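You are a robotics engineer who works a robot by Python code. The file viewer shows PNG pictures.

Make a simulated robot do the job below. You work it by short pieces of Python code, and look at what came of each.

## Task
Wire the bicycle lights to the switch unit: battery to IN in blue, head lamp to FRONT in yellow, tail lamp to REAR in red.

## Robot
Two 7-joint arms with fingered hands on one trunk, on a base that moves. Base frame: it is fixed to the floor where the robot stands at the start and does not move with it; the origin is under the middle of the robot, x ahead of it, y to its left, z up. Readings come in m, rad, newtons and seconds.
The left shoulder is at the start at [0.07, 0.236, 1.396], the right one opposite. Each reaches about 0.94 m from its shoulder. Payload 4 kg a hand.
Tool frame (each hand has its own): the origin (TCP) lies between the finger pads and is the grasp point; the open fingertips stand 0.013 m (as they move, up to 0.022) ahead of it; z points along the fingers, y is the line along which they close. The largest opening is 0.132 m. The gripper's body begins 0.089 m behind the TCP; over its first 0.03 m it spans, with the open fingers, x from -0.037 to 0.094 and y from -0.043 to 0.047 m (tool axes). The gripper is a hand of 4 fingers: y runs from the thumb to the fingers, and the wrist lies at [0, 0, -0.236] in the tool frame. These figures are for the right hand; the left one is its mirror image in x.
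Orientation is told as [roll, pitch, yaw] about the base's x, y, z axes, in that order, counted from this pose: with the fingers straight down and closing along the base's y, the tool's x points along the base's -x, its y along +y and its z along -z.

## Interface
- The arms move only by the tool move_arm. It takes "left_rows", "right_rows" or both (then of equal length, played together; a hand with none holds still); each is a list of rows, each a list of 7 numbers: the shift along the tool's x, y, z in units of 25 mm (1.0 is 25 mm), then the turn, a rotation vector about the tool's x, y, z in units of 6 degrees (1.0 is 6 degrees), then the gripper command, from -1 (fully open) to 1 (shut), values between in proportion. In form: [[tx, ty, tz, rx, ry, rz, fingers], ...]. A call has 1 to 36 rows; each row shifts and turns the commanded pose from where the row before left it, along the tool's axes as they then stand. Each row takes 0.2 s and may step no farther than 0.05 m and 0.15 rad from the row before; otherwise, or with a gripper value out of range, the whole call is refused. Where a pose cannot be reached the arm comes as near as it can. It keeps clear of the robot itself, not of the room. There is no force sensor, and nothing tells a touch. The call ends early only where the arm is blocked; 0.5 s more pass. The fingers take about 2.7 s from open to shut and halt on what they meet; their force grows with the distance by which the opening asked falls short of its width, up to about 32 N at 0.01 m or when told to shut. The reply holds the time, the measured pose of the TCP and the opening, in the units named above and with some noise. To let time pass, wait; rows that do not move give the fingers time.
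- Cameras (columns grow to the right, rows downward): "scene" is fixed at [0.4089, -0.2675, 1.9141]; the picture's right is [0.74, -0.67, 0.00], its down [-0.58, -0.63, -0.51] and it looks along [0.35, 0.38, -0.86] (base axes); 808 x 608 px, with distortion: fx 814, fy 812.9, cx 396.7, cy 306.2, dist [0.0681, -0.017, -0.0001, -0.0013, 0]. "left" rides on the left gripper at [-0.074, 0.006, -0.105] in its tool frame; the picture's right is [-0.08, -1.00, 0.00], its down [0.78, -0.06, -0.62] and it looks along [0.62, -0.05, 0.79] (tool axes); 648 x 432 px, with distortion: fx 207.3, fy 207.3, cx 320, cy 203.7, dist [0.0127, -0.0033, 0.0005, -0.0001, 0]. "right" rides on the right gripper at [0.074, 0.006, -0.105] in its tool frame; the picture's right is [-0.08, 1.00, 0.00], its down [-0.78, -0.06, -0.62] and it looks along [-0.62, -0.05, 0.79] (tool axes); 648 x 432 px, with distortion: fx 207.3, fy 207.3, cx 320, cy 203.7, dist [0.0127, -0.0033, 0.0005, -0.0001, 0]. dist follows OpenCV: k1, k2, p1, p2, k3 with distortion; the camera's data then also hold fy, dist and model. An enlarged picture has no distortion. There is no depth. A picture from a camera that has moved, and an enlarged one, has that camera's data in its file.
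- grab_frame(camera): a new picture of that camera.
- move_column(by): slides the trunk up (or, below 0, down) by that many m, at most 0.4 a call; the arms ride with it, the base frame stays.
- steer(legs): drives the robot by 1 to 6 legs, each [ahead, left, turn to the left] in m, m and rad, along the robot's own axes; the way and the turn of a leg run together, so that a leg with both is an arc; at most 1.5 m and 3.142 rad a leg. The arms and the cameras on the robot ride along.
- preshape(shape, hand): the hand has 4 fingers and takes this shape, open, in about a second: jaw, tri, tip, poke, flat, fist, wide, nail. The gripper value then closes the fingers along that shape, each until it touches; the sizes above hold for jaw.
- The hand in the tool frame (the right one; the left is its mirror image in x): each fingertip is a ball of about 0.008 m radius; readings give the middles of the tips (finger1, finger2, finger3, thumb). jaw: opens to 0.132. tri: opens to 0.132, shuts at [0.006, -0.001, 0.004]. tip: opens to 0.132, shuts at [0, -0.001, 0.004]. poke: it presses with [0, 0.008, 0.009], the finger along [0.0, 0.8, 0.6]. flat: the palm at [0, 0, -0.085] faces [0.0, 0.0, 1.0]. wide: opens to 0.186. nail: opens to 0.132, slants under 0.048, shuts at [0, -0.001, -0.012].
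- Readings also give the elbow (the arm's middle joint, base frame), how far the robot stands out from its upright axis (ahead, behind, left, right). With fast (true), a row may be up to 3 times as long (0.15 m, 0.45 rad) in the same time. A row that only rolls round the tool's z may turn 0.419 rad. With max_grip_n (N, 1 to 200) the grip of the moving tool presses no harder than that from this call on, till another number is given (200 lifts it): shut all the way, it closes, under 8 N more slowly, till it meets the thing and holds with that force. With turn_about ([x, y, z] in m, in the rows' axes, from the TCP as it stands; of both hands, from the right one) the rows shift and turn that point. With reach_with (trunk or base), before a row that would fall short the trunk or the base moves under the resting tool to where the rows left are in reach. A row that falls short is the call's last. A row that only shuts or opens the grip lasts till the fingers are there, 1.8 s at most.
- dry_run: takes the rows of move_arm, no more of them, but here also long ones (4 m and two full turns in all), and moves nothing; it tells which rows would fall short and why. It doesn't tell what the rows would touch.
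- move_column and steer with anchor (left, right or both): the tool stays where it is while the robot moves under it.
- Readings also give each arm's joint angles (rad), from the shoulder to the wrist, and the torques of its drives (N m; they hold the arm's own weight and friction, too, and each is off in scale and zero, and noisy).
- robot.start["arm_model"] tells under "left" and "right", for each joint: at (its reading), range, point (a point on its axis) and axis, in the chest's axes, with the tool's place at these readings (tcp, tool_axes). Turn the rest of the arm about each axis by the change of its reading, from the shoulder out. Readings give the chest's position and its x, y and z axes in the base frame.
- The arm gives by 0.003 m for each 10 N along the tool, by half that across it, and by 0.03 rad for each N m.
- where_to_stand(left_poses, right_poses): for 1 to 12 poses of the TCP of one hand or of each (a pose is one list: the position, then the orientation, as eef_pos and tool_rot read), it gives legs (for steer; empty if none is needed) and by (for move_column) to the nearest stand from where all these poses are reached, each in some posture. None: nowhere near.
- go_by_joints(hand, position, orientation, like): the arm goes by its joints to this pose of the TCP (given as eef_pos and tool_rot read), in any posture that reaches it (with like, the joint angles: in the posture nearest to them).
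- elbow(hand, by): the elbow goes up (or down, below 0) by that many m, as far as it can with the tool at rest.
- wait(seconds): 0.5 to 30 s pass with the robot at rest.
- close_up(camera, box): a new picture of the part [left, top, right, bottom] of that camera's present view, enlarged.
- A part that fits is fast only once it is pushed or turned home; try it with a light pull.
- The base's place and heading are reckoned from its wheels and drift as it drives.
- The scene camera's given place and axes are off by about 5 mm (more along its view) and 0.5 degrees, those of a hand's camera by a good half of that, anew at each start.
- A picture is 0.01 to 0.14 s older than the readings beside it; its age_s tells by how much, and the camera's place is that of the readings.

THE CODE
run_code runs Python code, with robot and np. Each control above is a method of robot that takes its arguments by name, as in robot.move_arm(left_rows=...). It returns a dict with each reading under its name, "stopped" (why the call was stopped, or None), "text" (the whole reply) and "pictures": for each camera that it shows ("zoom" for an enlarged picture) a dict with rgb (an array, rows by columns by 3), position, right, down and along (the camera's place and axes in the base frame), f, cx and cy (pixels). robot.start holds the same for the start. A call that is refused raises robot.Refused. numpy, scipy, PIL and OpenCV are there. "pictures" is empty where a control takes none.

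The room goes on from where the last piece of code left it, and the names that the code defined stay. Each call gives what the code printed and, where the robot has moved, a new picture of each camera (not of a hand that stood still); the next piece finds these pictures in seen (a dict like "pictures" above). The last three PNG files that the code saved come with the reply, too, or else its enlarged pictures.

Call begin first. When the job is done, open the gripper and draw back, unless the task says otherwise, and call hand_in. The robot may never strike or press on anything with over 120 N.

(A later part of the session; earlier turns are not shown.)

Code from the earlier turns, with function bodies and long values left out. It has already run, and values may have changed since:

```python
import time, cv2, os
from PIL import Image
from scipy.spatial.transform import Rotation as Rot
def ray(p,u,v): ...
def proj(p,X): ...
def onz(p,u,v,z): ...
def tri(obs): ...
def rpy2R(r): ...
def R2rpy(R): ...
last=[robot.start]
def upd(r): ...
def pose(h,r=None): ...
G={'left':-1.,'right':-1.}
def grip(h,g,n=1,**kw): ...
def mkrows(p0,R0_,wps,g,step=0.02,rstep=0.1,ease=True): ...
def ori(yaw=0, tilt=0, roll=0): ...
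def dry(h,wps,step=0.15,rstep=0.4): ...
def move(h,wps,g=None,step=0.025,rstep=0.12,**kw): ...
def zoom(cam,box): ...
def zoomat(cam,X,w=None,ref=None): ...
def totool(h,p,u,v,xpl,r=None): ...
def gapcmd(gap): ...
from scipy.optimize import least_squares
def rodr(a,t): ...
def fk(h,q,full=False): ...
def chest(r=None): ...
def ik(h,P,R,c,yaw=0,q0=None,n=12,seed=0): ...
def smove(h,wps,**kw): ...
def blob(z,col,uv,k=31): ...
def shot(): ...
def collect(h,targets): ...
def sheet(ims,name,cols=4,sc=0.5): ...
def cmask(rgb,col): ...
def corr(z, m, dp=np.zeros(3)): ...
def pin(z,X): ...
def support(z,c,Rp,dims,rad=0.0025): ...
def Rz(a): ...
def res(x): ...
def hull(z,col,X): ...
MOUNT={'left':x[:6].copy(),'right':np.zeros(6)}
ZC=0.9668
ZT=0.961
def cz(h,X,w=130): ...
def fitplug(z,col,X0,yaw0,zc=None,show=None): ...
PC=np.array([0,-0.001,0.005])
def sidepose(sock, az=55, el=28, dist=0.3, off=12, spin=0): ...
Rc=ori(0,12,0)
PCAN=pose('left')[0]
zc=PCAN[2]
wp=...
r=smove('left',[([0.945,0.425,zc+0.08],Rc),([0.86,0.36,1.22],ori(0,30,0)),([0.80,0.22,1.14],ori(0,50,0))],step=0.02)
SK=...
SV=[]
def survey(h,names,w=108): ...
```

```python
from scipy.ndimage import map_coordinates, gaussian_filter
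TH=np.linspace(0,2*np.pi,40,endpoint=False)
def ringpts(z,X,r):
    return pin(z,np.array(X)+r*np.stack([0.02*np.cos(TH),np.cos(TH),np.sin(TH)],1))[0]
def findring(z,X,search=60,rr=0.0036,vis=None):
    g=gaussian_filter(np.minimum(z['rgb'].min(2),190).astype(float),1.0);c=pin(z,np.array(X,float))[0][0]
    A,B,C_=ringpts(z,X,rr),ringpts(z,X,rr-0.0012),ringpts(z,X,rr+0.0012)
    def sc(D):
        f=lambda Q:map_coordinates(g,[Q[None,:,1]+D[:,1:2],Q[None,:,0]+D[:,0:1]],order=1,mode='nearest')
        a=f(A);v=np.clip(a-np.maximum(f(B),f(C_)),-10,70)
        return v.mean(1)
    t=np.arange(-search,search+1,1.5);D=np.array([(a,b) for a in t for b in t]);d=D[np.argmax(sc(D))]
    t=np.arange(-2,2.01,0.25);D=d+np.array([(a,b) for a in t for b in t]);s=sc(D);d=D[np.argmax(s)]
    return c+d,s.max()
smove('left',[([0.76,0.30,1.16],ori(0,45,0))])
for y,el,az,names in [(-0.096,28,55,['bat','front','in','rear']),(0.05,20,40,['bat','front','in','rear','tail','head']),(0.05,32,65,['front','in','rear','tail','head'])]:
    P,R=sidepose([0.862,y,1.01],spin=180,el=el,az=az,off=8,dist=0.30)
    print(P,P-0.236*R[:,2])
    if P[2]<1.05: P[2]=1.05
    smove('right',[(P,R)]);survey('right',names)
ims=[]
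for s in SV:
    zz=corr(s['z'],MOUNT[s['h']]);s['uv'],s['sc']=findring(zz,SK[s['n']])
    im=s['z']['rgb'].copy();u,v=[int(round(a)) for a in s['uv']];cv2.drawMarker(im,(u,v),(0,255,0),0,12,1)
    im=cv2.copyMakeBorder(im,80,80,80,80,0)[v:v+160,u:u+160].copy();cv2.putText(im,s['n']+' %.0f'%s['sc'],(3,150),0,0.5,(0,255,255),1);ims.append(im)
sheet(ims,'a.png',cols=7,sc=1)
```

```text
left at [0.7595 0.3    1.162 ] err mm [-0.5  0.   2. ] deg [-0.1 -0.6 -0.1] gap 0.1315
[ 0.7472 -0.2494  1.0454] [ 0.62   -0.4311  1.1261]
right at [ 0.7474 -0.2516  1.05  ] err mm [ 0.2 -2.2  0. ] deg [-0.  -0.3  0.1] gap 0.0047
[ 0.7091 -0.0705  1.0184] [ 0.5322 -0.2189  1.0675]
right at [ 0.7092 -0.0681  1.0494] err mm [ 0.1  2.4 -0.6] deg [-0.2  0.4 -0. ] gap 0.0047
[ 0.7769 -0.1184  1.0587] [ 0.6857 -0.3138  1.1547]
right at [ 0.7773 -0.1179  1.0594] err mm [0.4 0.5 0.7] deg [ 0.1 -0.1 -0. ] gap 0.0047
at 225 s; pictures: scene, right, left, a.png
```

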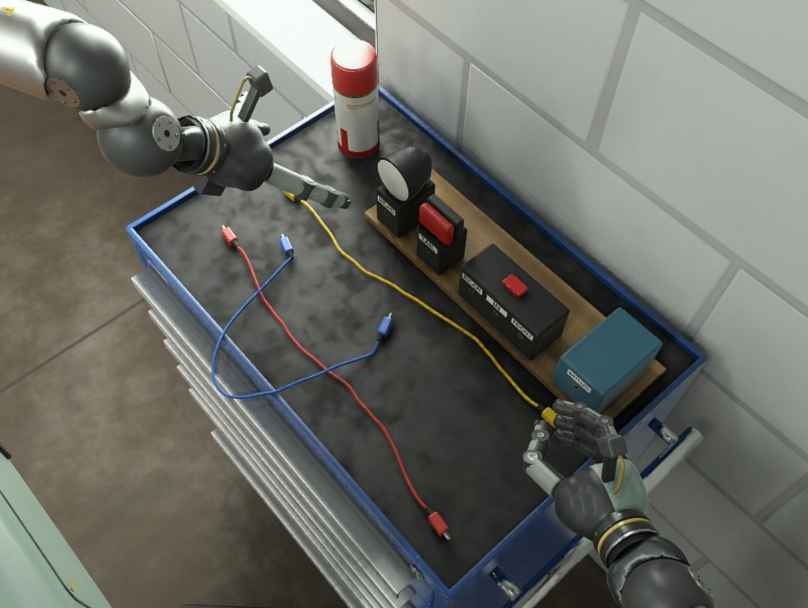

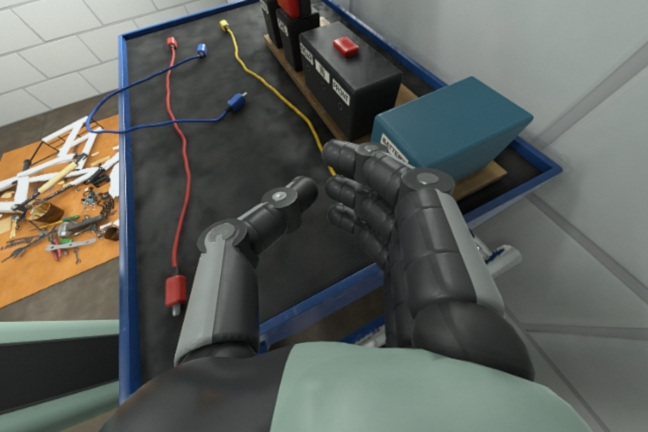

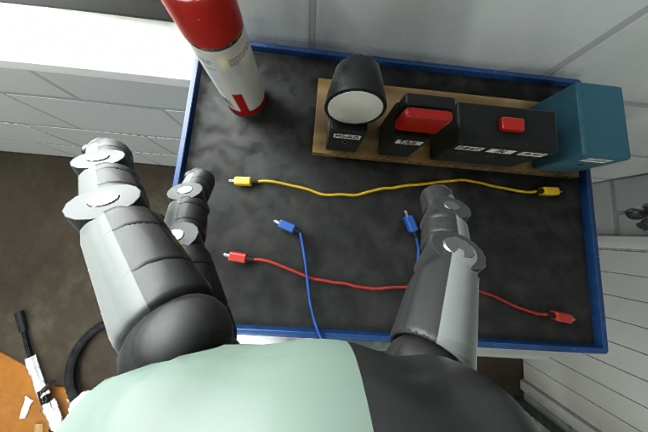

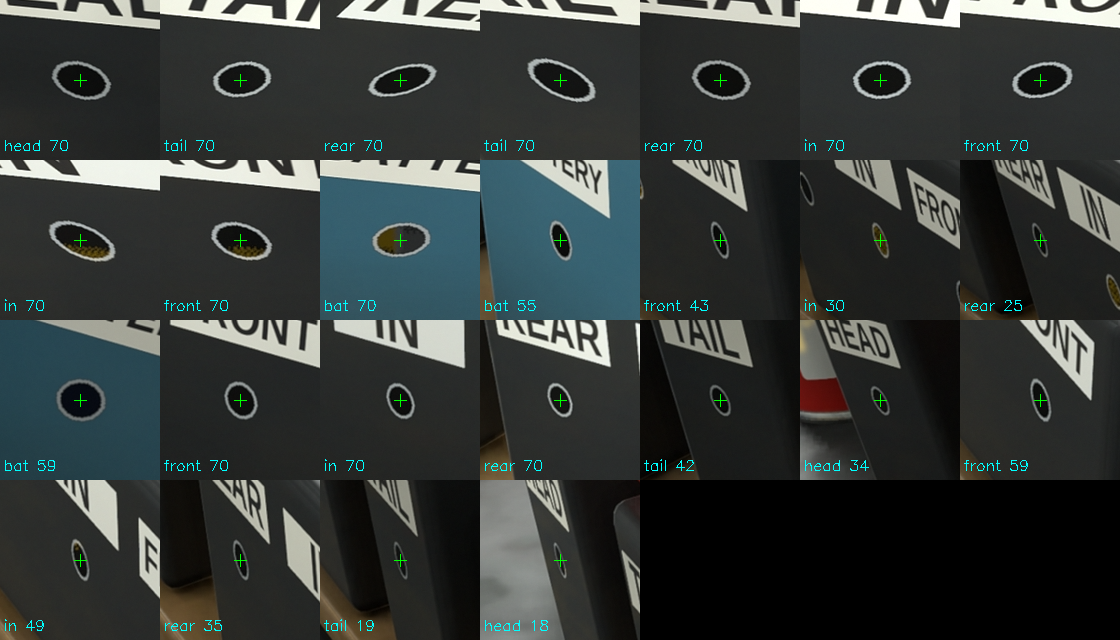

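```python
def findring(z,X,search=60,rr=0.0036):
    g=gaussian_filter(np.minimum(z['rgb'].min(2),220).astype(float),1.2);c=pin(z,np.array(X,float))[0][0]
    A,B,C_=ringpts(z,X,rr),ringpts(z,X,rr-0.0012),ringpts(z,X,rr+0.0012)
    def sc(D):
        f=lambda Q:map_coordinates(g,[Q[None,:,1]+D[:,1:2],Q[None,:,0]+D[:,0:1]],order=1,mode='nearest')
        v=np.maximum(f(A)-np.maximum(f(B),f(C_)),-10)
        return (100*np.tanh(v/100)).mean(1)
    t=np.arange(-search,search+1,1.5);D=np.array([(a,b) for a in t for b in t]);d=D[np.argmax(sc(D))]
    t=np.arange(-2,2.01,0.25);D=d+np.array([(a,b) for a in t for b in t]);s=sc(D);d=D[np.argmax(s)]
    return c+d,s.max()
survey('scene',['head','tail','rear','in','front','bat'],w=135)
MOUNT['scene']=np.zeros(6)
for s in SV: s['uv'],s['sc']=findring(corr(s['z'],MOUNT[s['h']]),SK[s['n']],search=75)
names=list(SK);nk=max(s['k'] for s in SV)+1
ML=MOUNT['left'].copy()
def res2(x):
    M={'left':x[:6],'right':x[6:12],'scene':x[12:18]};X=dict(zip(names,x[18:36].reshape(6,3)));dp=x[36:].reshape(-1,6);out=[]
    for s in SV:
        m=M[s['h']]+np.r_[0,0,0,dp[s['k'],3:]]
        out.append((pin(corr(s['z'],m,dp[s['k'],:3]),X[s['n']])[0][0]-s['uv'])/0.7)
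    return np.r_[np.concatenate(out),(x[:3]-ML[:3])/[.0006,.001,.002],(x[3:6]-ML[3:])/0.003,x[6:9]/0.003,x[9:12]/0.005,x[12:15]/0.008,x[15:18]/0.01,(dp[:,:3]/0.0008).ravel(),(dp[:,3:]/0.0015).ravel()]
x0=np.r_[ML,np.zeros(12),np.array([SK[n] for n in names]).ravel(),np.zeros(6*nk)]
s2=least_squares(res2,x0,x_scale=0.001,loss='soft_l1');x=s2.x
print(x[:18].reshape(3,6));print(x[18:36].reshape(6,3));print(x[36:].reshape(-1,6)*1000);print(np.round(s2.fun[:2*len(SV)],1));print([round(s['sc']) for s in SV])
```

```text
[[-0.0003 -0.0017  0.0013  0.0003 -0.0019 -0.0065]
 [-0.0006 -0.0004  0.0014  0.0021 -0.0028  0.001 ]
 [-0.0007 -0.0017  0.002   0.0023 -0.0034 -0.0044]]
[[ 0.8645  0.2631  1.0097]
 [ 0.8633  0.1782  1.0096]
 [ 0.8622  0.0934  1.0096]
 [ 0.8615  0.0485  1.0095]
 [ 0.861   0.0036  1.0094]
 [ 0.8597 -0.0913  1.0093]]
[[ 0.188   0.2458 -0.8962 -0.1277 -0.2346 -0.1256]
 [ 0.1933 -0.4783  0.9699  0.3409  0.3436 -0.0631]
 [-0.3117  0.1672  0.0529 -0.1248 -0.048  -0.0718]
 [-0.204  -0.2065 -0.5117 -0.14   -0.079   0.4167]
 [ 0.2785 -0.1683  0.1227  0.1333  0.0032 -0.2488]
 [-0.1603  0.3945  0.2564  0.1803 -0.1434 -0.0696]
 [ 0.0113  0.0228 -0.0076  0.0515 -0.0716 -0.0913]]
[ 0.1  0.  -0.1 -0.  -0.  -0.  -0.  -0.1  0.   0.2 -0.   0.3  0.1 -0.4  0.1 -0.2 -0.2  0.3  0.1 -0.1 -0.1  0.2  0.1  0.1 -0.2  0.   0.2 -0.3 -0.1
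 -0.1  0.2  0.2  0.1 -0.1  0.1 -0.  -0.1  0.2 -0.1 -0.1 -0.1 -0.1  0.1  0.  -0.1  0.  -0.2 -0.2  0.2  0.1 -0.2 -0.2  0.3  0.4  0.  -0.  -0.1 -0.1
 -0.  -0.   0.   0. ]
[71, 78, 76, 76, 72, 79, 76, 76, 77, 65, 45, 33, 24, 19, 50, 65, 63, 63, 35, 27, 49, 40, 28, 15, 14, 37, 41, 49, 54, 51, 38]
at 225 s; pictures: 325_zoom.png, 326_zoom.png, 327_zoom.png
```

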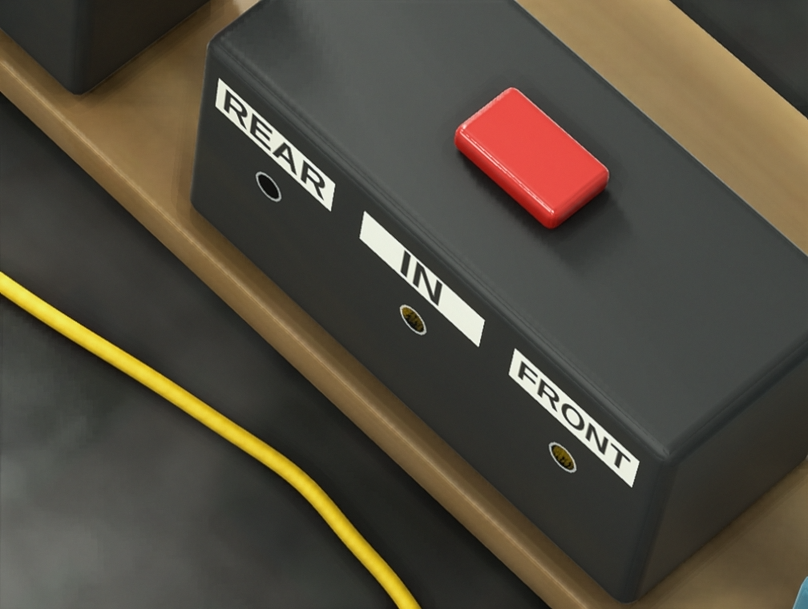

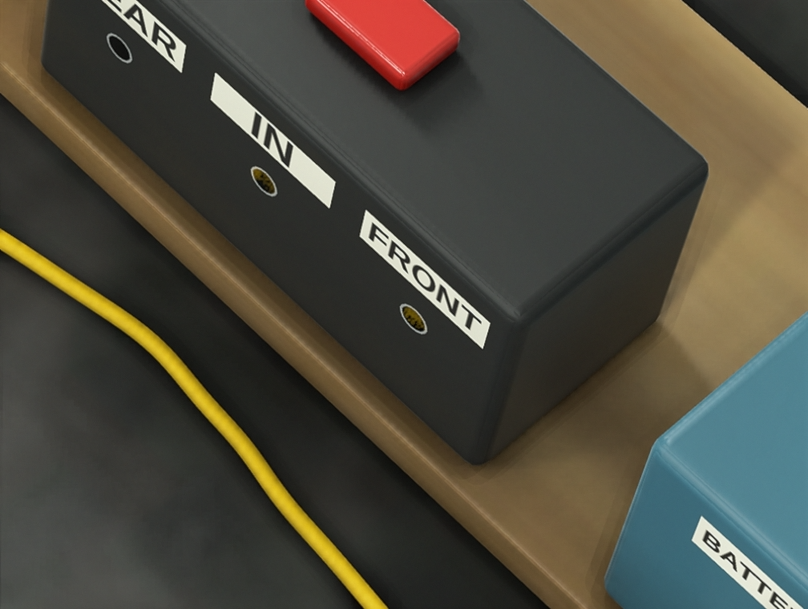

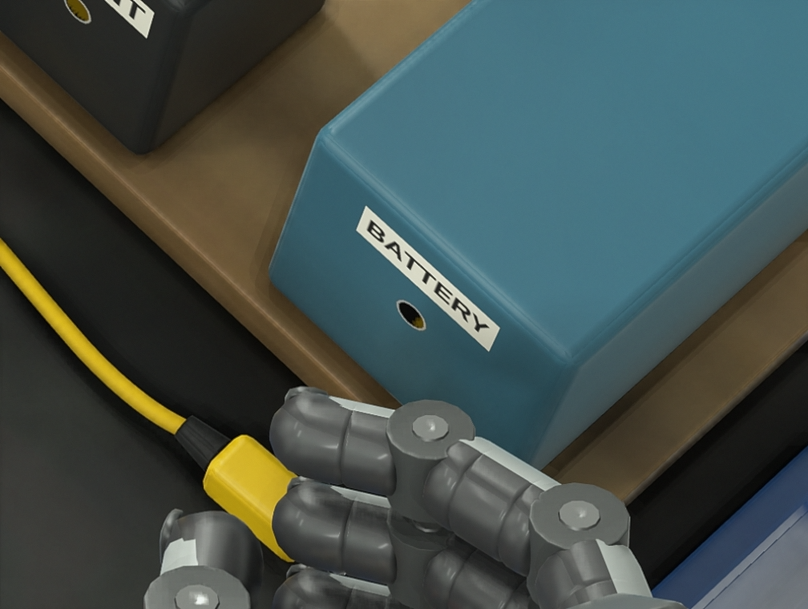

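```python
MOUNT={'left':x[:6].copy(),'right':x[6:12].copy(),'scene':x[12:18].copy()}
SK={n:x[18:36].reshape(6,3)[i].copy() for i,n in enumerate(names)};HD=-0.78
def full(h): return corr(robot.grab_frame(camera=h)['pictures'][h],MOUNT[h])
def cz(h,X,w=None):
    w=w or (135 if h=='scene' else 108)
    return corr(zoomat(h,X,w=w,ref=full(h)),MOUNT[h])
Sc=corr(seen['scene'],MOUNT['scene'])
XA=onz(Sc,385,326,ZC);print(XA)
z=cz('scene',XA);cA,yA=fitplug(z,'blue',XA,0.3,show='a.png')
TILT,ROLL=48,5
grip('left',gapcmd(0.032),n=2)
Rg=ori(np.degrees(yA),TILT,ROLL)
r=smove('left',[(cA+[-0.01,0,0.10]-Rg@PC,Rg),(cA+[-0.005,0,0.035]-Rg@PC,Rg)]);print(r['left_joint angles'],r['left_fingertips'])
z=cz('left',cA,w=130);cA,yA=fitplug(z,'blue',cA,yA,show='b.png')
```

```text
[0.7587 0.1473 0.9668]
plug [0.7589 0.1481] yaw 22.9 rms px 1.5
left at [0.7497 0.1482 1.0018] err mm [-0.5  0.9 -3.4] deg [0.5 0.4 0.4] gap 0.0324
[1.721, -0.148, -2.48, 1.85, -1.346, -0.6, -0.637] [[-0.023, 0.102, -0.0119], [0.0007, 0.0242, 0.0051], [0.0227, 0.1028, -0.0115], [-0.0004, -0.0261, 0.0032]]
plug [0.7573 0.1471] yaw 25.1 rms px 0.5
at 232 s; pictures: scene, left, a.png, b.png
```

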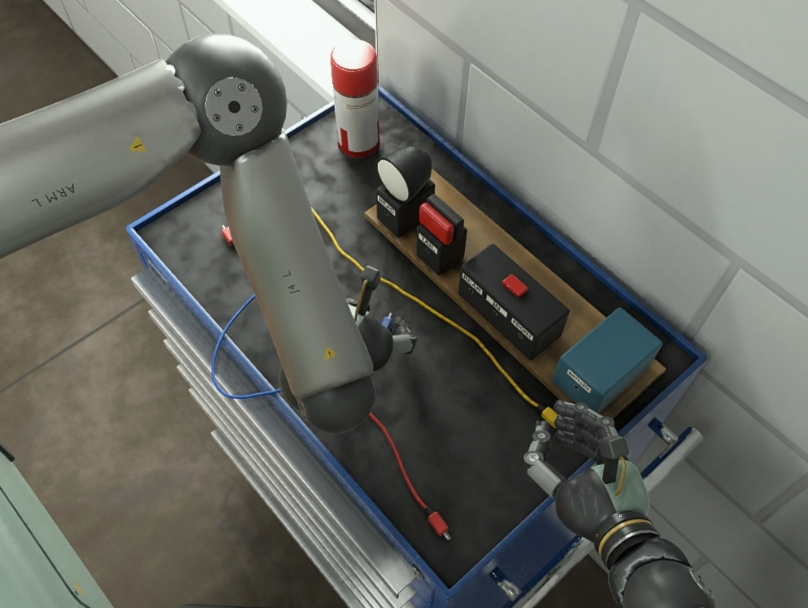

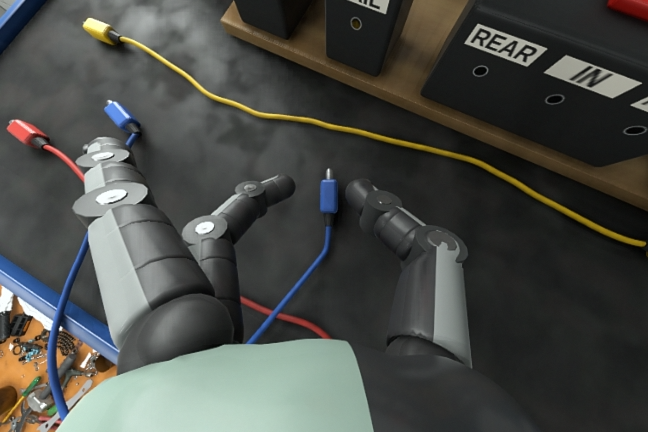

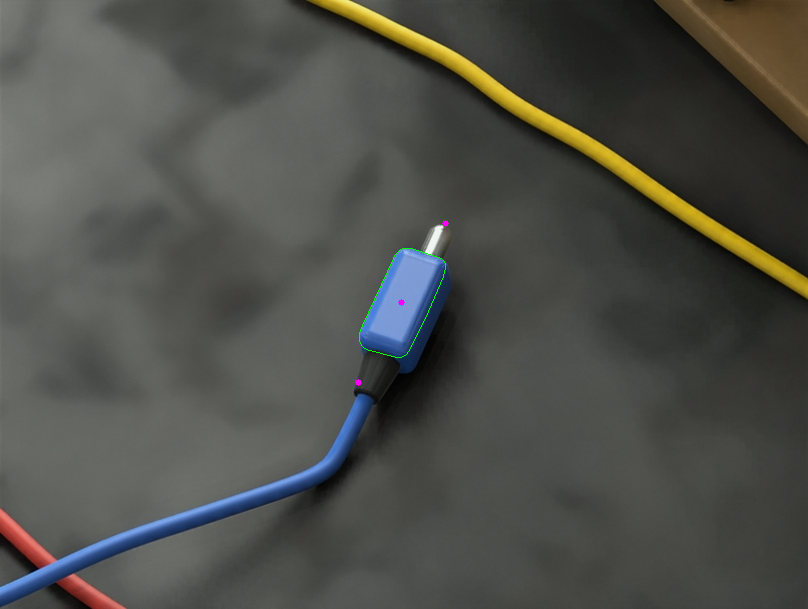

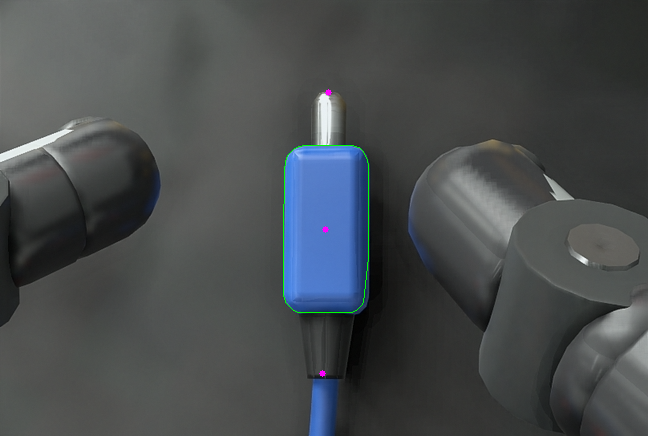

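```python
def cmask(rgb,col):
    r,g,b=[rgb[...,i].astype(int) for i in range(3)]
    if col=='blue': return (b-r>35)&(b>65)&(b>1.25*g)
    if col=='yellow': return (np.minimum(r,g)-b>30)&(g>70)&(g>0.72*r)
    if col=='red': return (r-np.maximum(g,b)>40)&(r>70)
cA,yA=fitplug(z,'blue',cA,yA)
Rg=ori(np.degrees(yA),TILT,ROLL);ax=Rz(yA)[:,0]
grip('left',gapcmd(0.024),n=2)
T=cA-0.003*ax;T[2]=ZT+0.0092
smove('left',[(T+[0,0,0.012]-Rg@PC,Rg)],step=0.01)
r=smove('left',[(T-Rg@PC,Rg)],step=0.004)
P,R=pose('left');print([P+R@np.array(t) for t in r['left_fingertips']],r['left_joint torques'])
zl=cz('left',cA,w=150);zr=cz('right',cA)
```

```text
plug [0.7572 0.1469] yaw 25.5 rms px 0.7
left at [0.7493 0.1439 0.9859] err mm [-1.6 -0.8  0.3] deg [-0.3 -0.2 -0.2] gap 0.0243
left at [0.7517 0.1434 0.975 ] err mm [ 0.8 -1.3  1.4] deg [0.1 0.1 0.2] gap 0.0245
[array([0.7145, 0.237 , 1.0093]), array([0.7466, 0.1636, 0.9734]), array([0.6843, 0.2259, 0.9757]), array([0.7624, 0.1258, 0.9716])] [14.57, 0.49, 2.11, 1.42, -0.1, 0.27, -0.3]
at 235 s; pictures: scene, left, 342_zoom.png, 344_zoom.png
```

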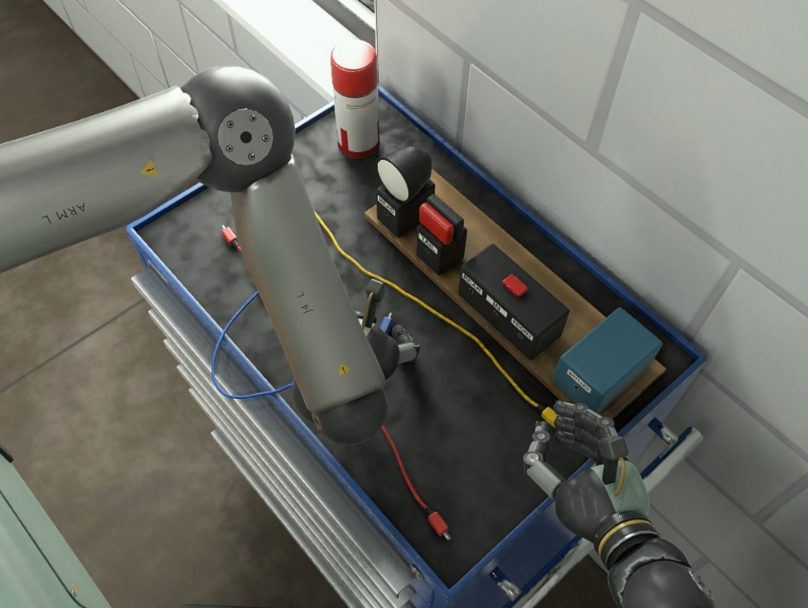

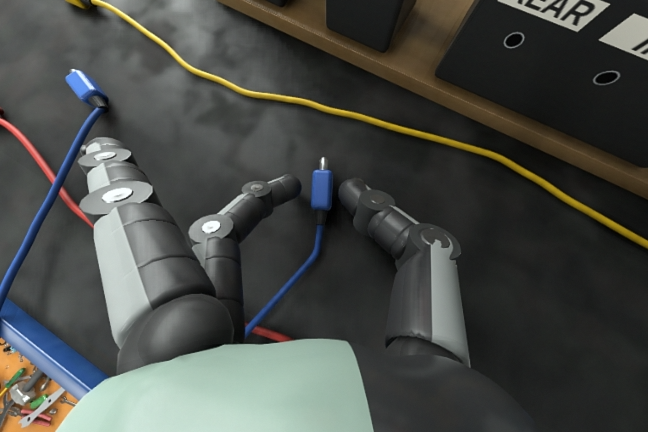

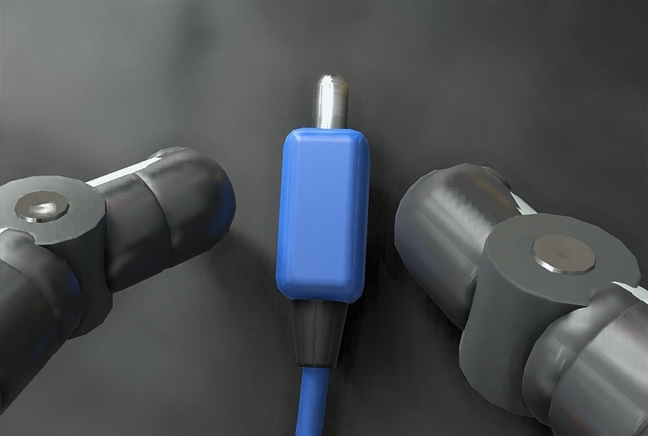

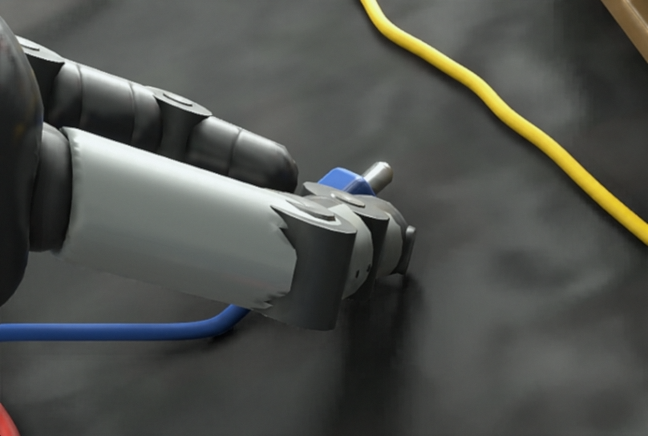

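```python
def overlay(z,pts,name=None,rad=0.008,lines=()):
    im=z['rgb'].copy()
    for X in pts:
        uv,d=pin(z,np.array(X,float));c=tuple(int(round(v)) for v in uv[0])
        cv2.circle(im,c,2,(0,255,0),-1)
        if rad: cv2.circle(im,c,int(rad*z['f']/d[0]),(0,255,0),1)
    for L in lines: cv2.polylines(im,[np.round(pin(z,np.array(L))[0]*8).astype(np.int32)],False,(255,0,255),1,cv2.LINE_AA,3)
    if name: Image.fromarray(im).save(name)
    return im
tips=[P+R@np.array(t) for t in r['left_fingertips']]
overlay(zl,[tips[1],tips[3]],'a.png');overlay(zr,[tips[1],tips[3]],'b.png')
fitplug(zl,'blue',cA,yA,show='c.png')
print(tri([(zl,331,76),(zr,387,166)]))
```

```text
plug [0.7575 0.1472] yaw 25.9 rms px 0.5
(array([0.7779, 0.157 , 0.9676]), [0.0003, 0.0003])
at 235 s; pictures: a.png, b.png, c.png
```

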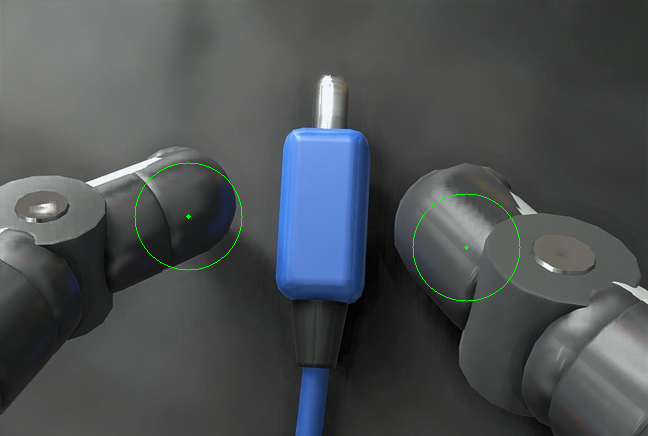

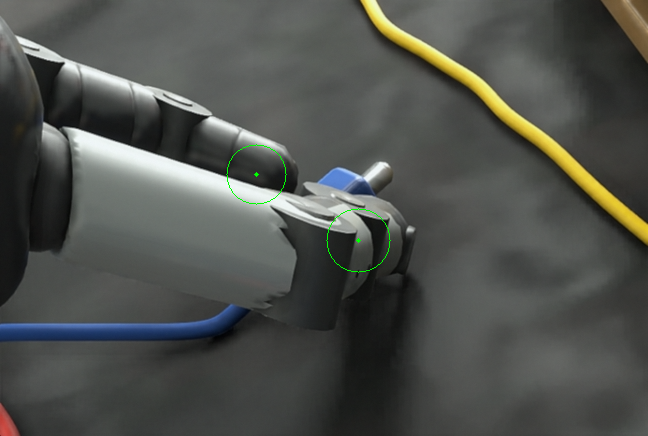

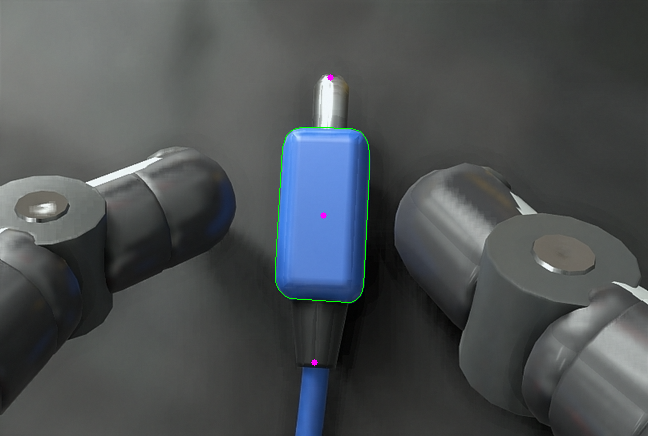

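```python
def nudge(h,d,rv=(0,0,0),n=1,**kw):
    P,R=pose(h);t=R.T@np.array(d,float)/n/0.025;w=R.T@np.radians(rv)/n/np.radians(6)
    return upd(robot.move_arm(**{h+'_rows':[[*map(float,t),*map(float,w),G[h]]]*n},**kw))
def track(a,b,box,s=40):
    x0,y0,x1,y1=box;T=a[y0:y1,x0:x1];X0,Y0=max(x0-s,0),max(y0-s,0)
    m=cv2.matchTemplate(np.ascontiguousarray(b[Y0:y1+s,X0:x1+s]),np.ascontiguousarray(T),cv2.TM_CCOEFF_NORMED);_,v,_,l=cv2.minMaxLoc(m)
    d=np.array(l,float);i,j=l
    if 0<i<m.shape[1]-1: d[0]+=0.5*(m[j,i-1]-m[j,i+1])/(m[j,i-1]-2*m[j,i]+m[j,i+1])
    if 0<j<m.shape[0]-1: d[1]+=0.5*(m[j-1,i]-m[j+1,i])/(m[j-1,i]-2*m[j,i]+m[j+1,i])
    return d+[X0-x0,Y0-y0],round(v,2)
fr=full('right');z0=corr(zoomat('right',cA,w=108,ref=fr),MOUNT['right'])
for i in range(4):
    r=nudge('left',[0,0,-0.0015])
    z1=corr(zoomat('right',cA,w=108,ref=fr),MOUNT['right'])
    print(r['left_eef_pos'],r['left_fingertips'][3],r['left_joint torques'],'nail',track(z0['rgb'],z1['rgb'],(370,215,425,280)),'hand',track(z0['rgb'],z1['rgb'],(20,110,110,260)))
```

```text
[0.7519, 0.1432, 0.9747] [-0.0002, -0.0207, 0.0026] [14.2, 1.15, 1.33, 1.88, 0.2, 0.72, -0.34] nail (array([ 0.2314, -0.8818]), 0.99) hand (array([ 0.537 , -0.1443]), 1.0)
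[0.7526, 0.1431, 0.9748] [0.0005, -0.0193, 0.003] [12.62, 1.57, 1.06, 1.97, 0.78, 1.0, -0.32] nail (array([ 2.231 , -0.3417]), 0.98) hand (array([3.5404, 1.8911]), 0.99)
[0.7525, 0.1432, 0.9748] [0.0005, -0.0193, 0.003] [10.8, 0.5, 0.87, 2.25, 1.14, 1.29, -0.41] nail (array([ 2.018 , -0.0177]), 0.99) hand (array([1.75  , 2.2511]), 1.0)
[0.7524, 0.1434, 0.9747] [-0.0003, -0.0209, 0.0033] [8.37, 0.72, 1.36, 2.68, 2.06, 1.59, -0.51] nail (array([3.2055, 0.2563]), 0.98) hand (array([2.4385, 2.9605]), 1.0)
at 237 s; pictures: scene, 351_zoom.png, 353_zoom.png, 355_zoom.png
```

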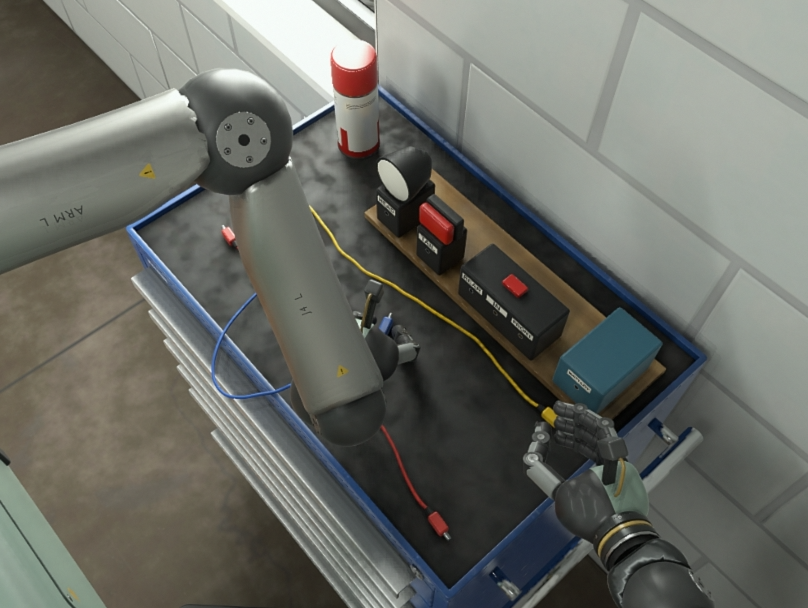

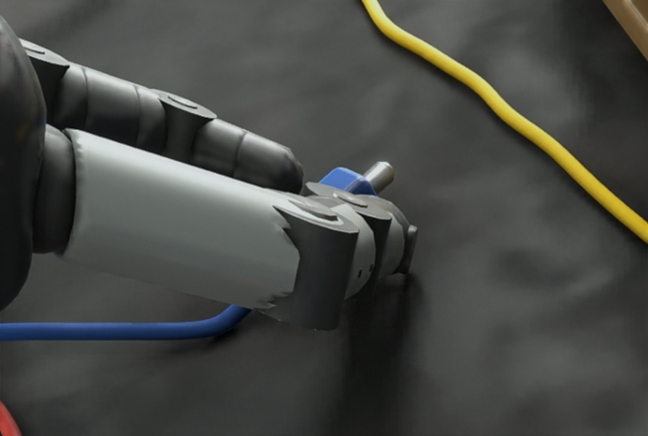

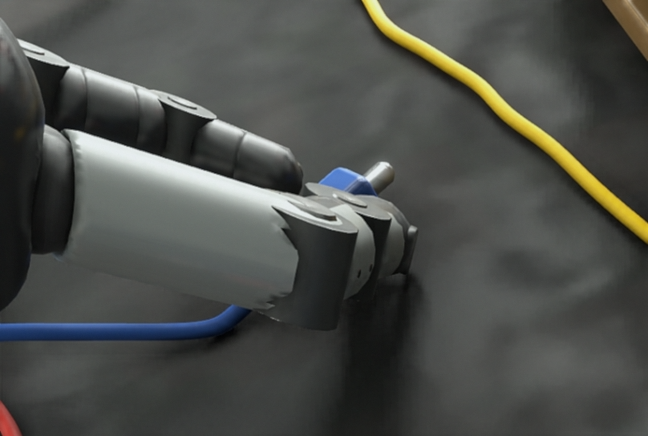

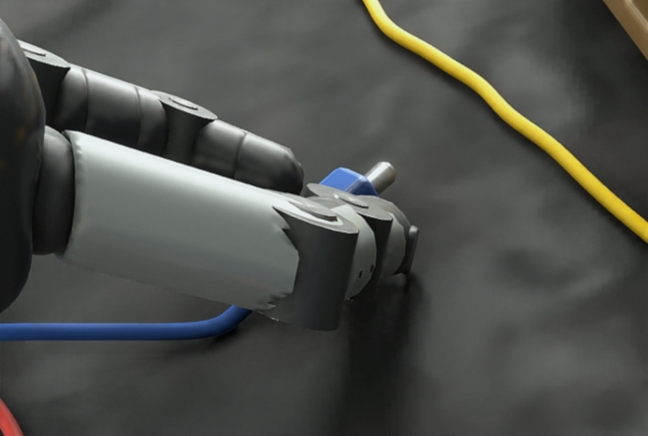

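```python
nudge('left',[0,0,0.0105],n=2)
r=nudge('left',-0.0025*ax,rv=(0,0,4),n=2);print(r['left_eef_pos'])
r=nudge('left',[0,0,-0.004],n=2);print(r['left_eef_pos'],r['left_joint torques'])
zl=cz('left',cA,w=150)
r=grip('left',1,n=4,max_grip_n=8);print(r['left_fingertips'],r['left_finger_gap'],r['left_eef_pos'])
r=grip('left',1,n=3,max_grip_n=25);print(r['left_fingertips'],r['left_finger_gap'])
zl=cz('left',cA,w=150);zr=cz('right',cA)
```

```text
[0.7512, 0.1447, 0.9763]
[0.751, 0.1432, 0.976] [14.62, -0.77, 2.36, 2.33, -0.06, 0.48, -0.27]
[[-0.0229, 0.0894, -0.0019], [0.0006, 0.0098, 0.0054], [0.0229, 0.0895, -0.0011], [-0.0001, -0.0158, 0.0027]] 0.0097 [0.7509, 0.1423, 0.9755]
[[-0.0234, 0.0774, 0.0033], [0.0006, 0.0098, 0.0054], [0.0232, 0.0866, -0.001], [0.0001, -0.014, 0.0028]] 0.0091
at 243 s; pictures: scene, left, 361_zoom.png, 365_zoom.png, 367_zoom.png
```

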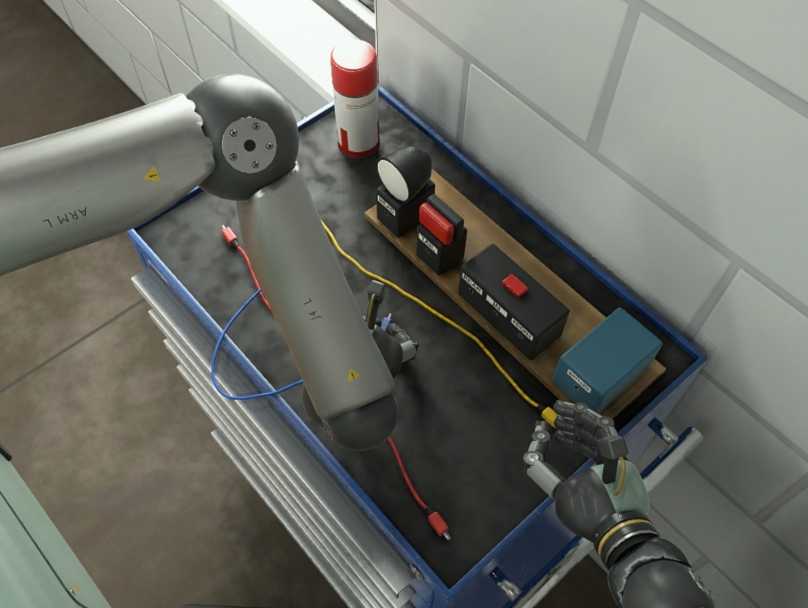

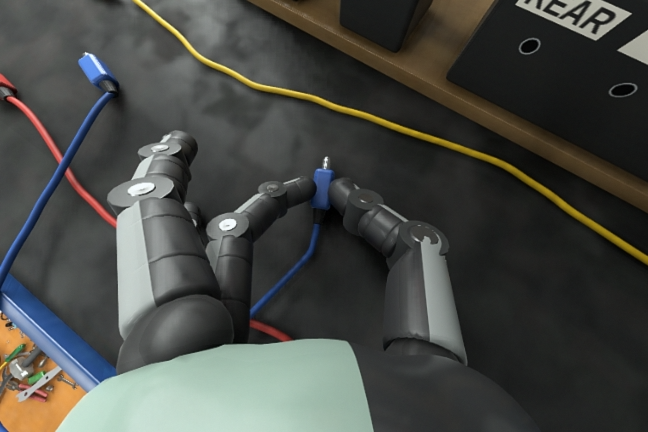

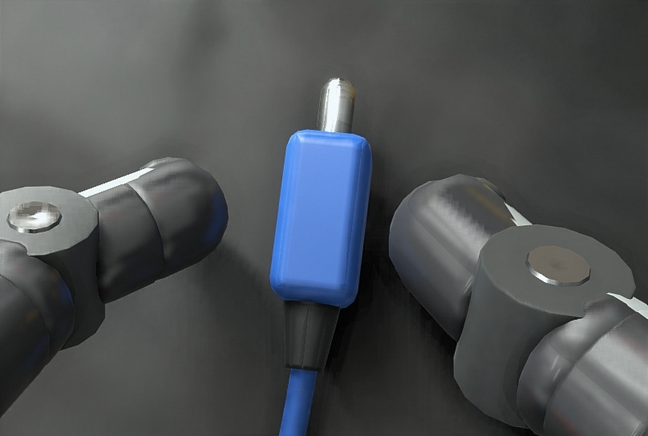

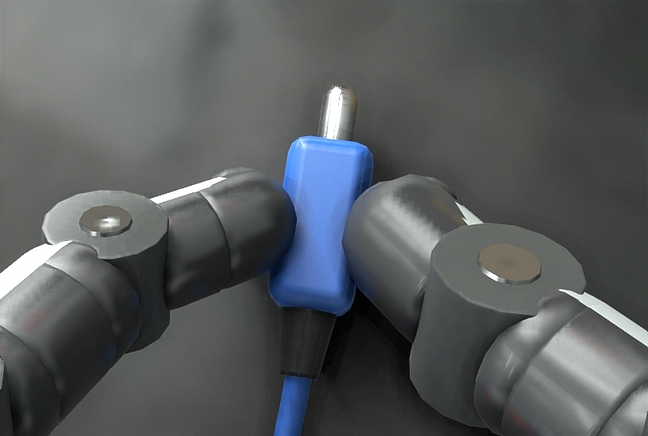

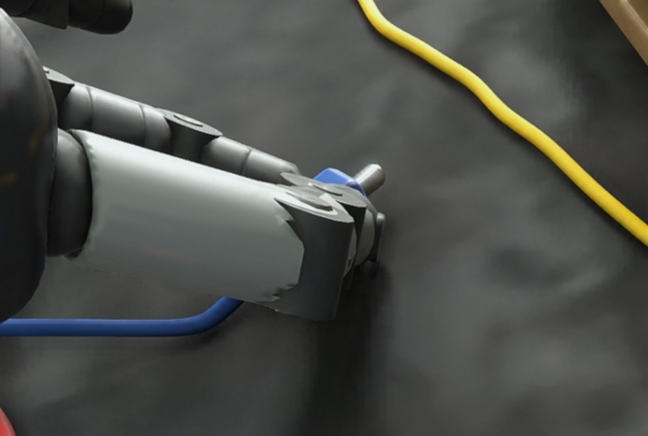

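```python
P,R=pose('left')
r=move('left',[(P+[0,0,0.045],R)],step=0.008);print(r['left_fingertips'],r['left_finger_gap'])
zl=cz('left',pose('left')[0]+R@PC,w=150)
for n in (25,15,10,32,12):
    r=grip('left',1,n=4,max_grip_n=n);print(n,r['left_fingertips'],r['left_finger_gap'])
zl=cz('left',pose('left')[0]+R@PC,w=150);zr=cz('right',pose('left')[0]+R@PC)
```

```text
left at [0.7506 0.1441 1.0179] err mm [ 0.8  0.2 -2.8] deg [-0.3 -0.1  0. ] gap 0.0088
[[-0.0231, 0.0771, 0.0055], [0.0006, 0.0098, 0.0054], [0.0229, 0.0764, 0.0034], [-0.0002, -0.0154, 0.0029]] 0.0088
25 [[-0.0231, 0.0771, 0.0055], [0.0006, 0.0098, 0.0054], [0.0229, 0.0764, 0.0034], [-0.0002, -0.0154, 0.0029]] 0.0088
15 [[-0.0228, 0.0778, 0.0036], [0.0006, 0.0098, 0.0054], [0.0229, 0.0764, 0.0034], [-0.0001, -0.0151, 0.0043]] 0.0088
10 [[-0.023, 0.0825, 0.0017], [0.0002, 0.011, 0.0053], [0.0227, 0.0826, 0.0021], [-0.0001, -0.0157, 0.0037]] 0.0081
32 [[-0.0231, 0.0788, 0.0029], [-0.0002, 0.0097, 0.005], [0.0229, 0.0776, 0.0041], [0.0, -0.0158, 0.0034]] 0.0094
12 [[-0.0228, 0.0784, 0.003], [-0.0008, 0.01, 0.005], [0.0221, 0.0768, 0.0041], [0.0, -0.0147, 0.0039]] 0.0077
at 249 s; pictures: scene, left, 371_zoom.png, 378_zoom.png, 380_zoom.png
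```

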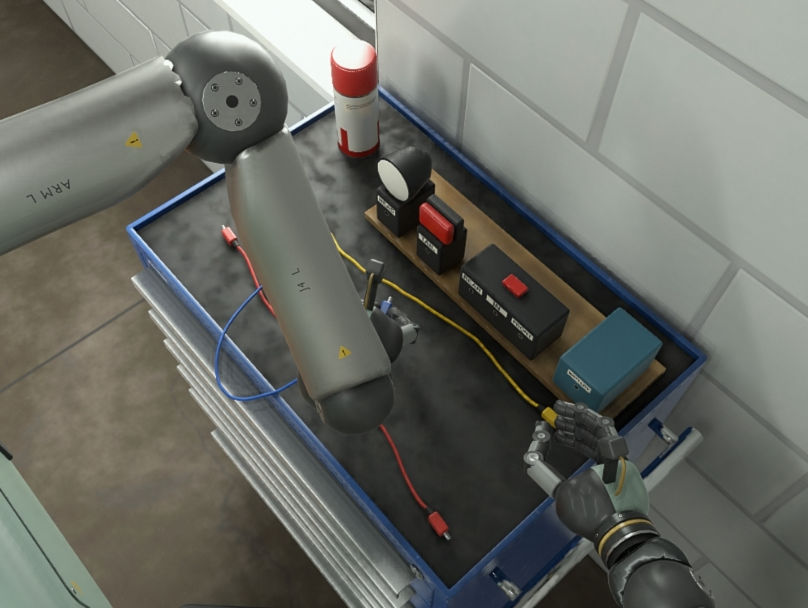

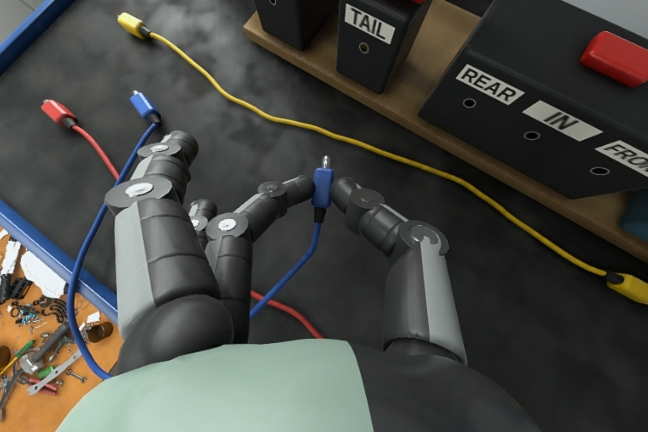

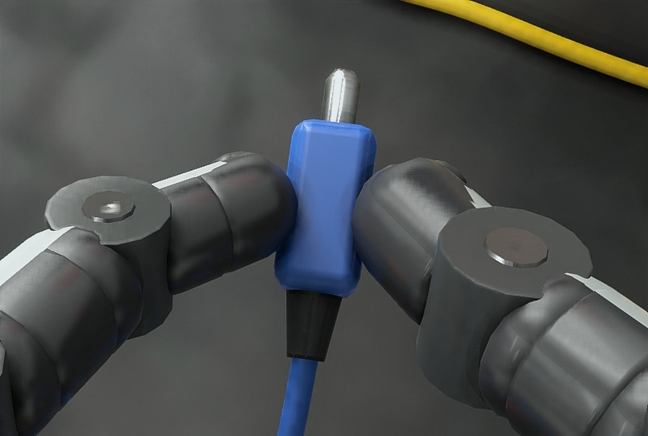

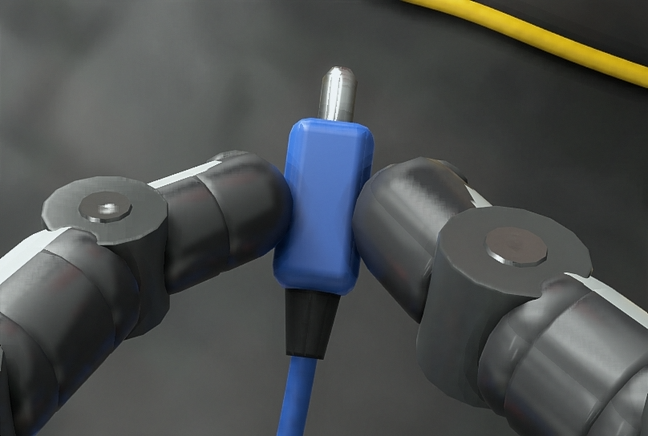

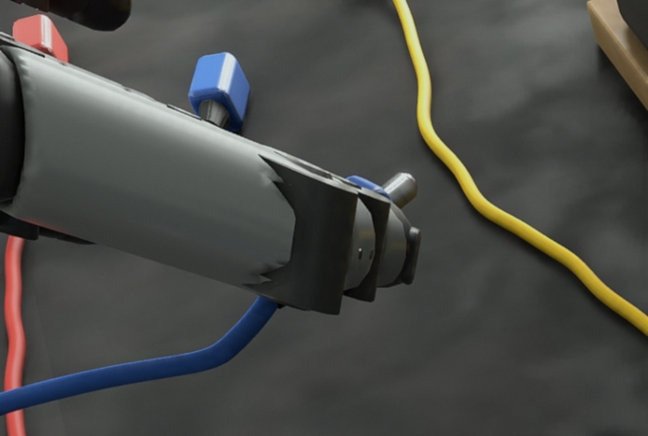

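```python
for gp in (0.004,0.0075,0.003):
    r=grip('left',gapcmd(gp),n=5,max_grip_n=200);print(gp,r['left_fingertips'],r['left_finger_gap'])
zl=cz('left',pose('left')[0]+R@PC,w=150)
```

```text
0.004 [[-0.0223, 0.0786, 0.0037], [-0.0008, 0.01, 0.005], [0.023, 0.0803, 0.0031], [0.0, -0.0147, 0.0039]] 0.0082
0.0075 [[-0.0231, 0.0778, 0.004], [-0.0001, 0.0122, 0.007], [0.023, 0.0803, 0.0031], [0.0001, -0.0156, 0.0038]] 0.0076
0.003 [[-0.0236, 0.0795, 0.0034], [-0.0001, 0.0109, 0.0052], [0.023, 0.0803, 0.0031], [0.0001, -0.0156, 0.0032]] 0.0087
at 254 s; pictures: scene, 386_zoom.png
```

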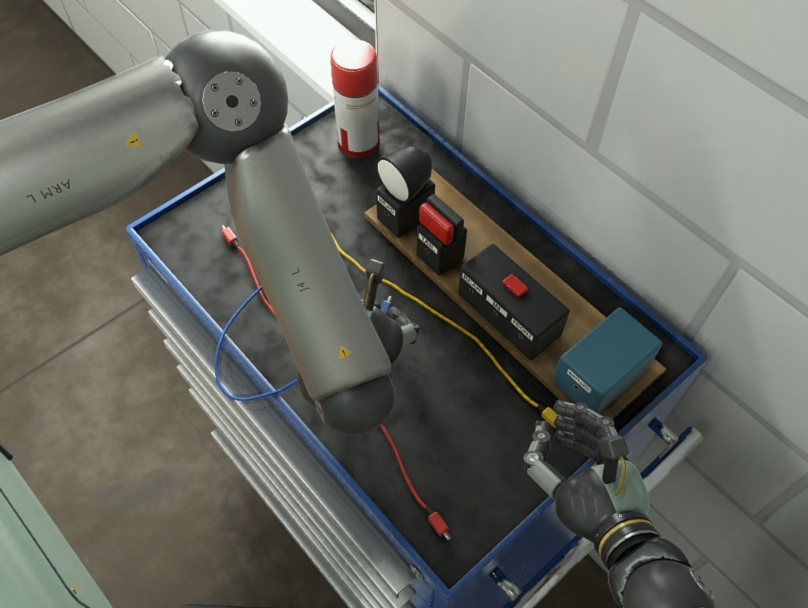

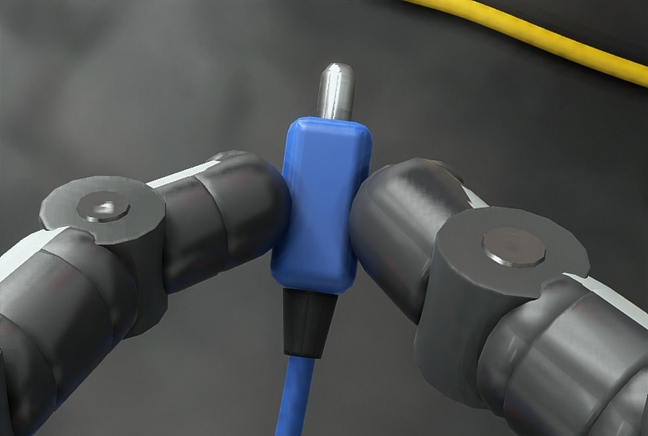

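```python
grip('left',1,n=3,max_grip_n=25)
def side(n,az=63,el=30,dist=0.30):
    P,R=sidepose(SK[n],spin=180,el=el,az=az,off=8,dist=dist);return smove('right',[(P,R)])
side('bat')
# first guess of the plug in the tool frame
Rr=ori(4,TILT,ROLL);AX=Rr.T@np.array([1.,0,0]);TIP=PC+Rr.T@np.array([0.0255,0,-0.004])
def insR(roll,dyaw=0):
    R=ori(4+HD,TILT,roll);a=R@AX;t=Rz(np.radians(HD+dyaw))[:,0]
    v=np.cross(a,t);return Rot.from_rotvec(v/np.linalg.norm(v)*np.arcsin(np.linalg.norm(v))).as_matrix()@R
NRM=Rz(np.radians(HD))[:,0]
def insP(n,R,back): return SK[n]-back*NRM-R@TIP
Ri=insR(15)
r=smove('left',[([0.76,0.06,1.04],ori(10,TILT,10)),(insP('bat',Ri,0.06)+[0,0,0.01],Ri),(insP('bat',Ri,0.02),Ri)],step=0.012,rstep=0.06)
print(r['left_joint angles'],r['left_fingertips'])
def views(n,back=0.02):
    X=SK[n]-NRM*back
    return cz('left',X),cz('right',X)
zl,zr=views('bat',0.025)
```

```text
right at [ 0.7689 -0.2605  1.051 ] err mm [ 0.8 -2.5 -0.3] deg [-0.3 -0.2  0.3] gap 0.0047
NOT MOVED: left hand would fall short: row 6 (row 6: joint 2, 5 at its end (1 is at the shoulder); short by 0.02 m and 0.017 rad; another posture of the arm reaches the last pose; with reach_with the robot looks for a place from which the rows are in reach)
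left fingertips at the last pose, as now bent (base frame): [[0.824, -0.017, 1.052], [0.814, -0.078, 1.017], [0.793, -0.01, 1.019], [0.814, -0.102, 1.012]]
Traceback (most recent call last):
  File "code53", line 13, in <module>
    r=smove('left',[([0.76,0.06,1.04],ori(10,TILT,10)),(insP('bat',Ri,0.06)+[0,0,0.01],Ri),(insP('bat',Ri,0.02),Ri)],step=0.012,rstep=0.06)
  File "code18", line 4, in smove
    print('NOT MOVED:',t);raise RuntimeError('reach')
                          ^^^^^^^^^^^^^^^^^^^^^^^^^^^
RuntimeError: reach
at 256 s; pictures: scene, right
```

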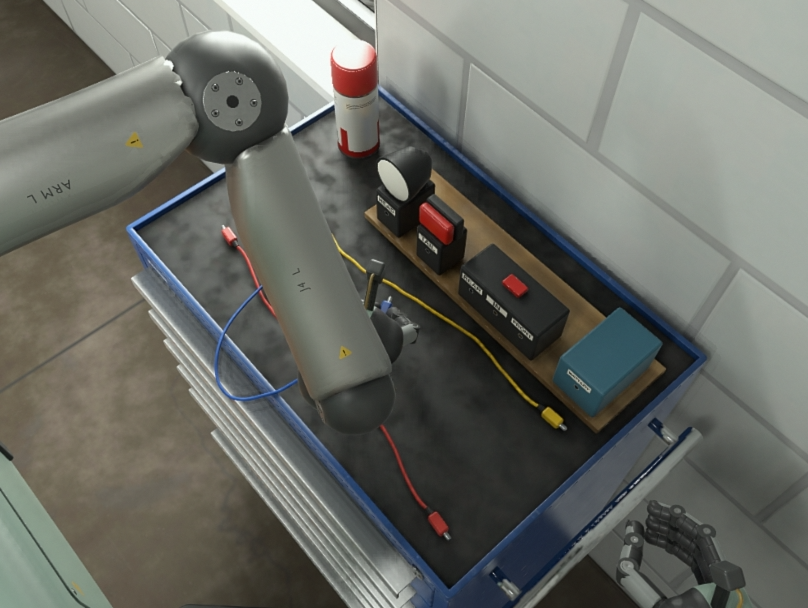

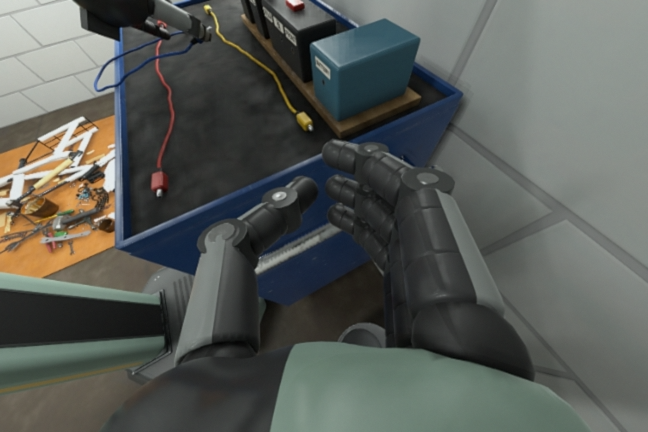

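```python
q0=np.array(last[0]['left_joint angles'])
for bx,by,bz in [(0.2,-0.08,1.426),(0.2,-0.14,1.426),(0.15,-0.08,1.426),(0.15,-0.14,1.426),(0.15,-0.10,1.36),(0.12,-0.10,1.40)]:
    out=[]
    for P,R in [(insP('bat',insR(15),0.03),insR(15)),(insP('bat',insR(15),-0.012),insR(15)),(insP('in',insR(10),0.0),insR(10)),(insP('head',insR(5),-0.01),insR(5)),([0.73,0.33,0.975],ori(50,48,5)),([0.73,0.25,0.975],ori(20,48,5))]:
        o=ik('left',P,R,np.array([bx,by,bz]),q0=q0);out.append(float(o[0][0]) if o else None)
    print(bx,by,bz,out)
```

```text
0.2 -0.08 1.426 [0.08, 0.38, 0.44, 0.21, 0.1, 0.49]
0.2 -0.14 1.426 [0.12, 0.18, 0.65, 0.09, 0.19, 0.28]
0.15 -0.08 1.426 [0.25, 0.42, 0.6, 0.27, 0.14, 0.63]
0.15 -0.14 1.426 [0.22, 0.42, 0.64, 0.17, 0.37, 0.42]
0.15 -0.1 1.36 [0.15, 0.19, 0.4, 0.27, 0.13, 0.51]
0.12 -0.1 1.4 [0.25, 0.44, 0.62, 0.27, 0.17, 0.64]
at 256 s; pictures: none, as the robot has not moved
```

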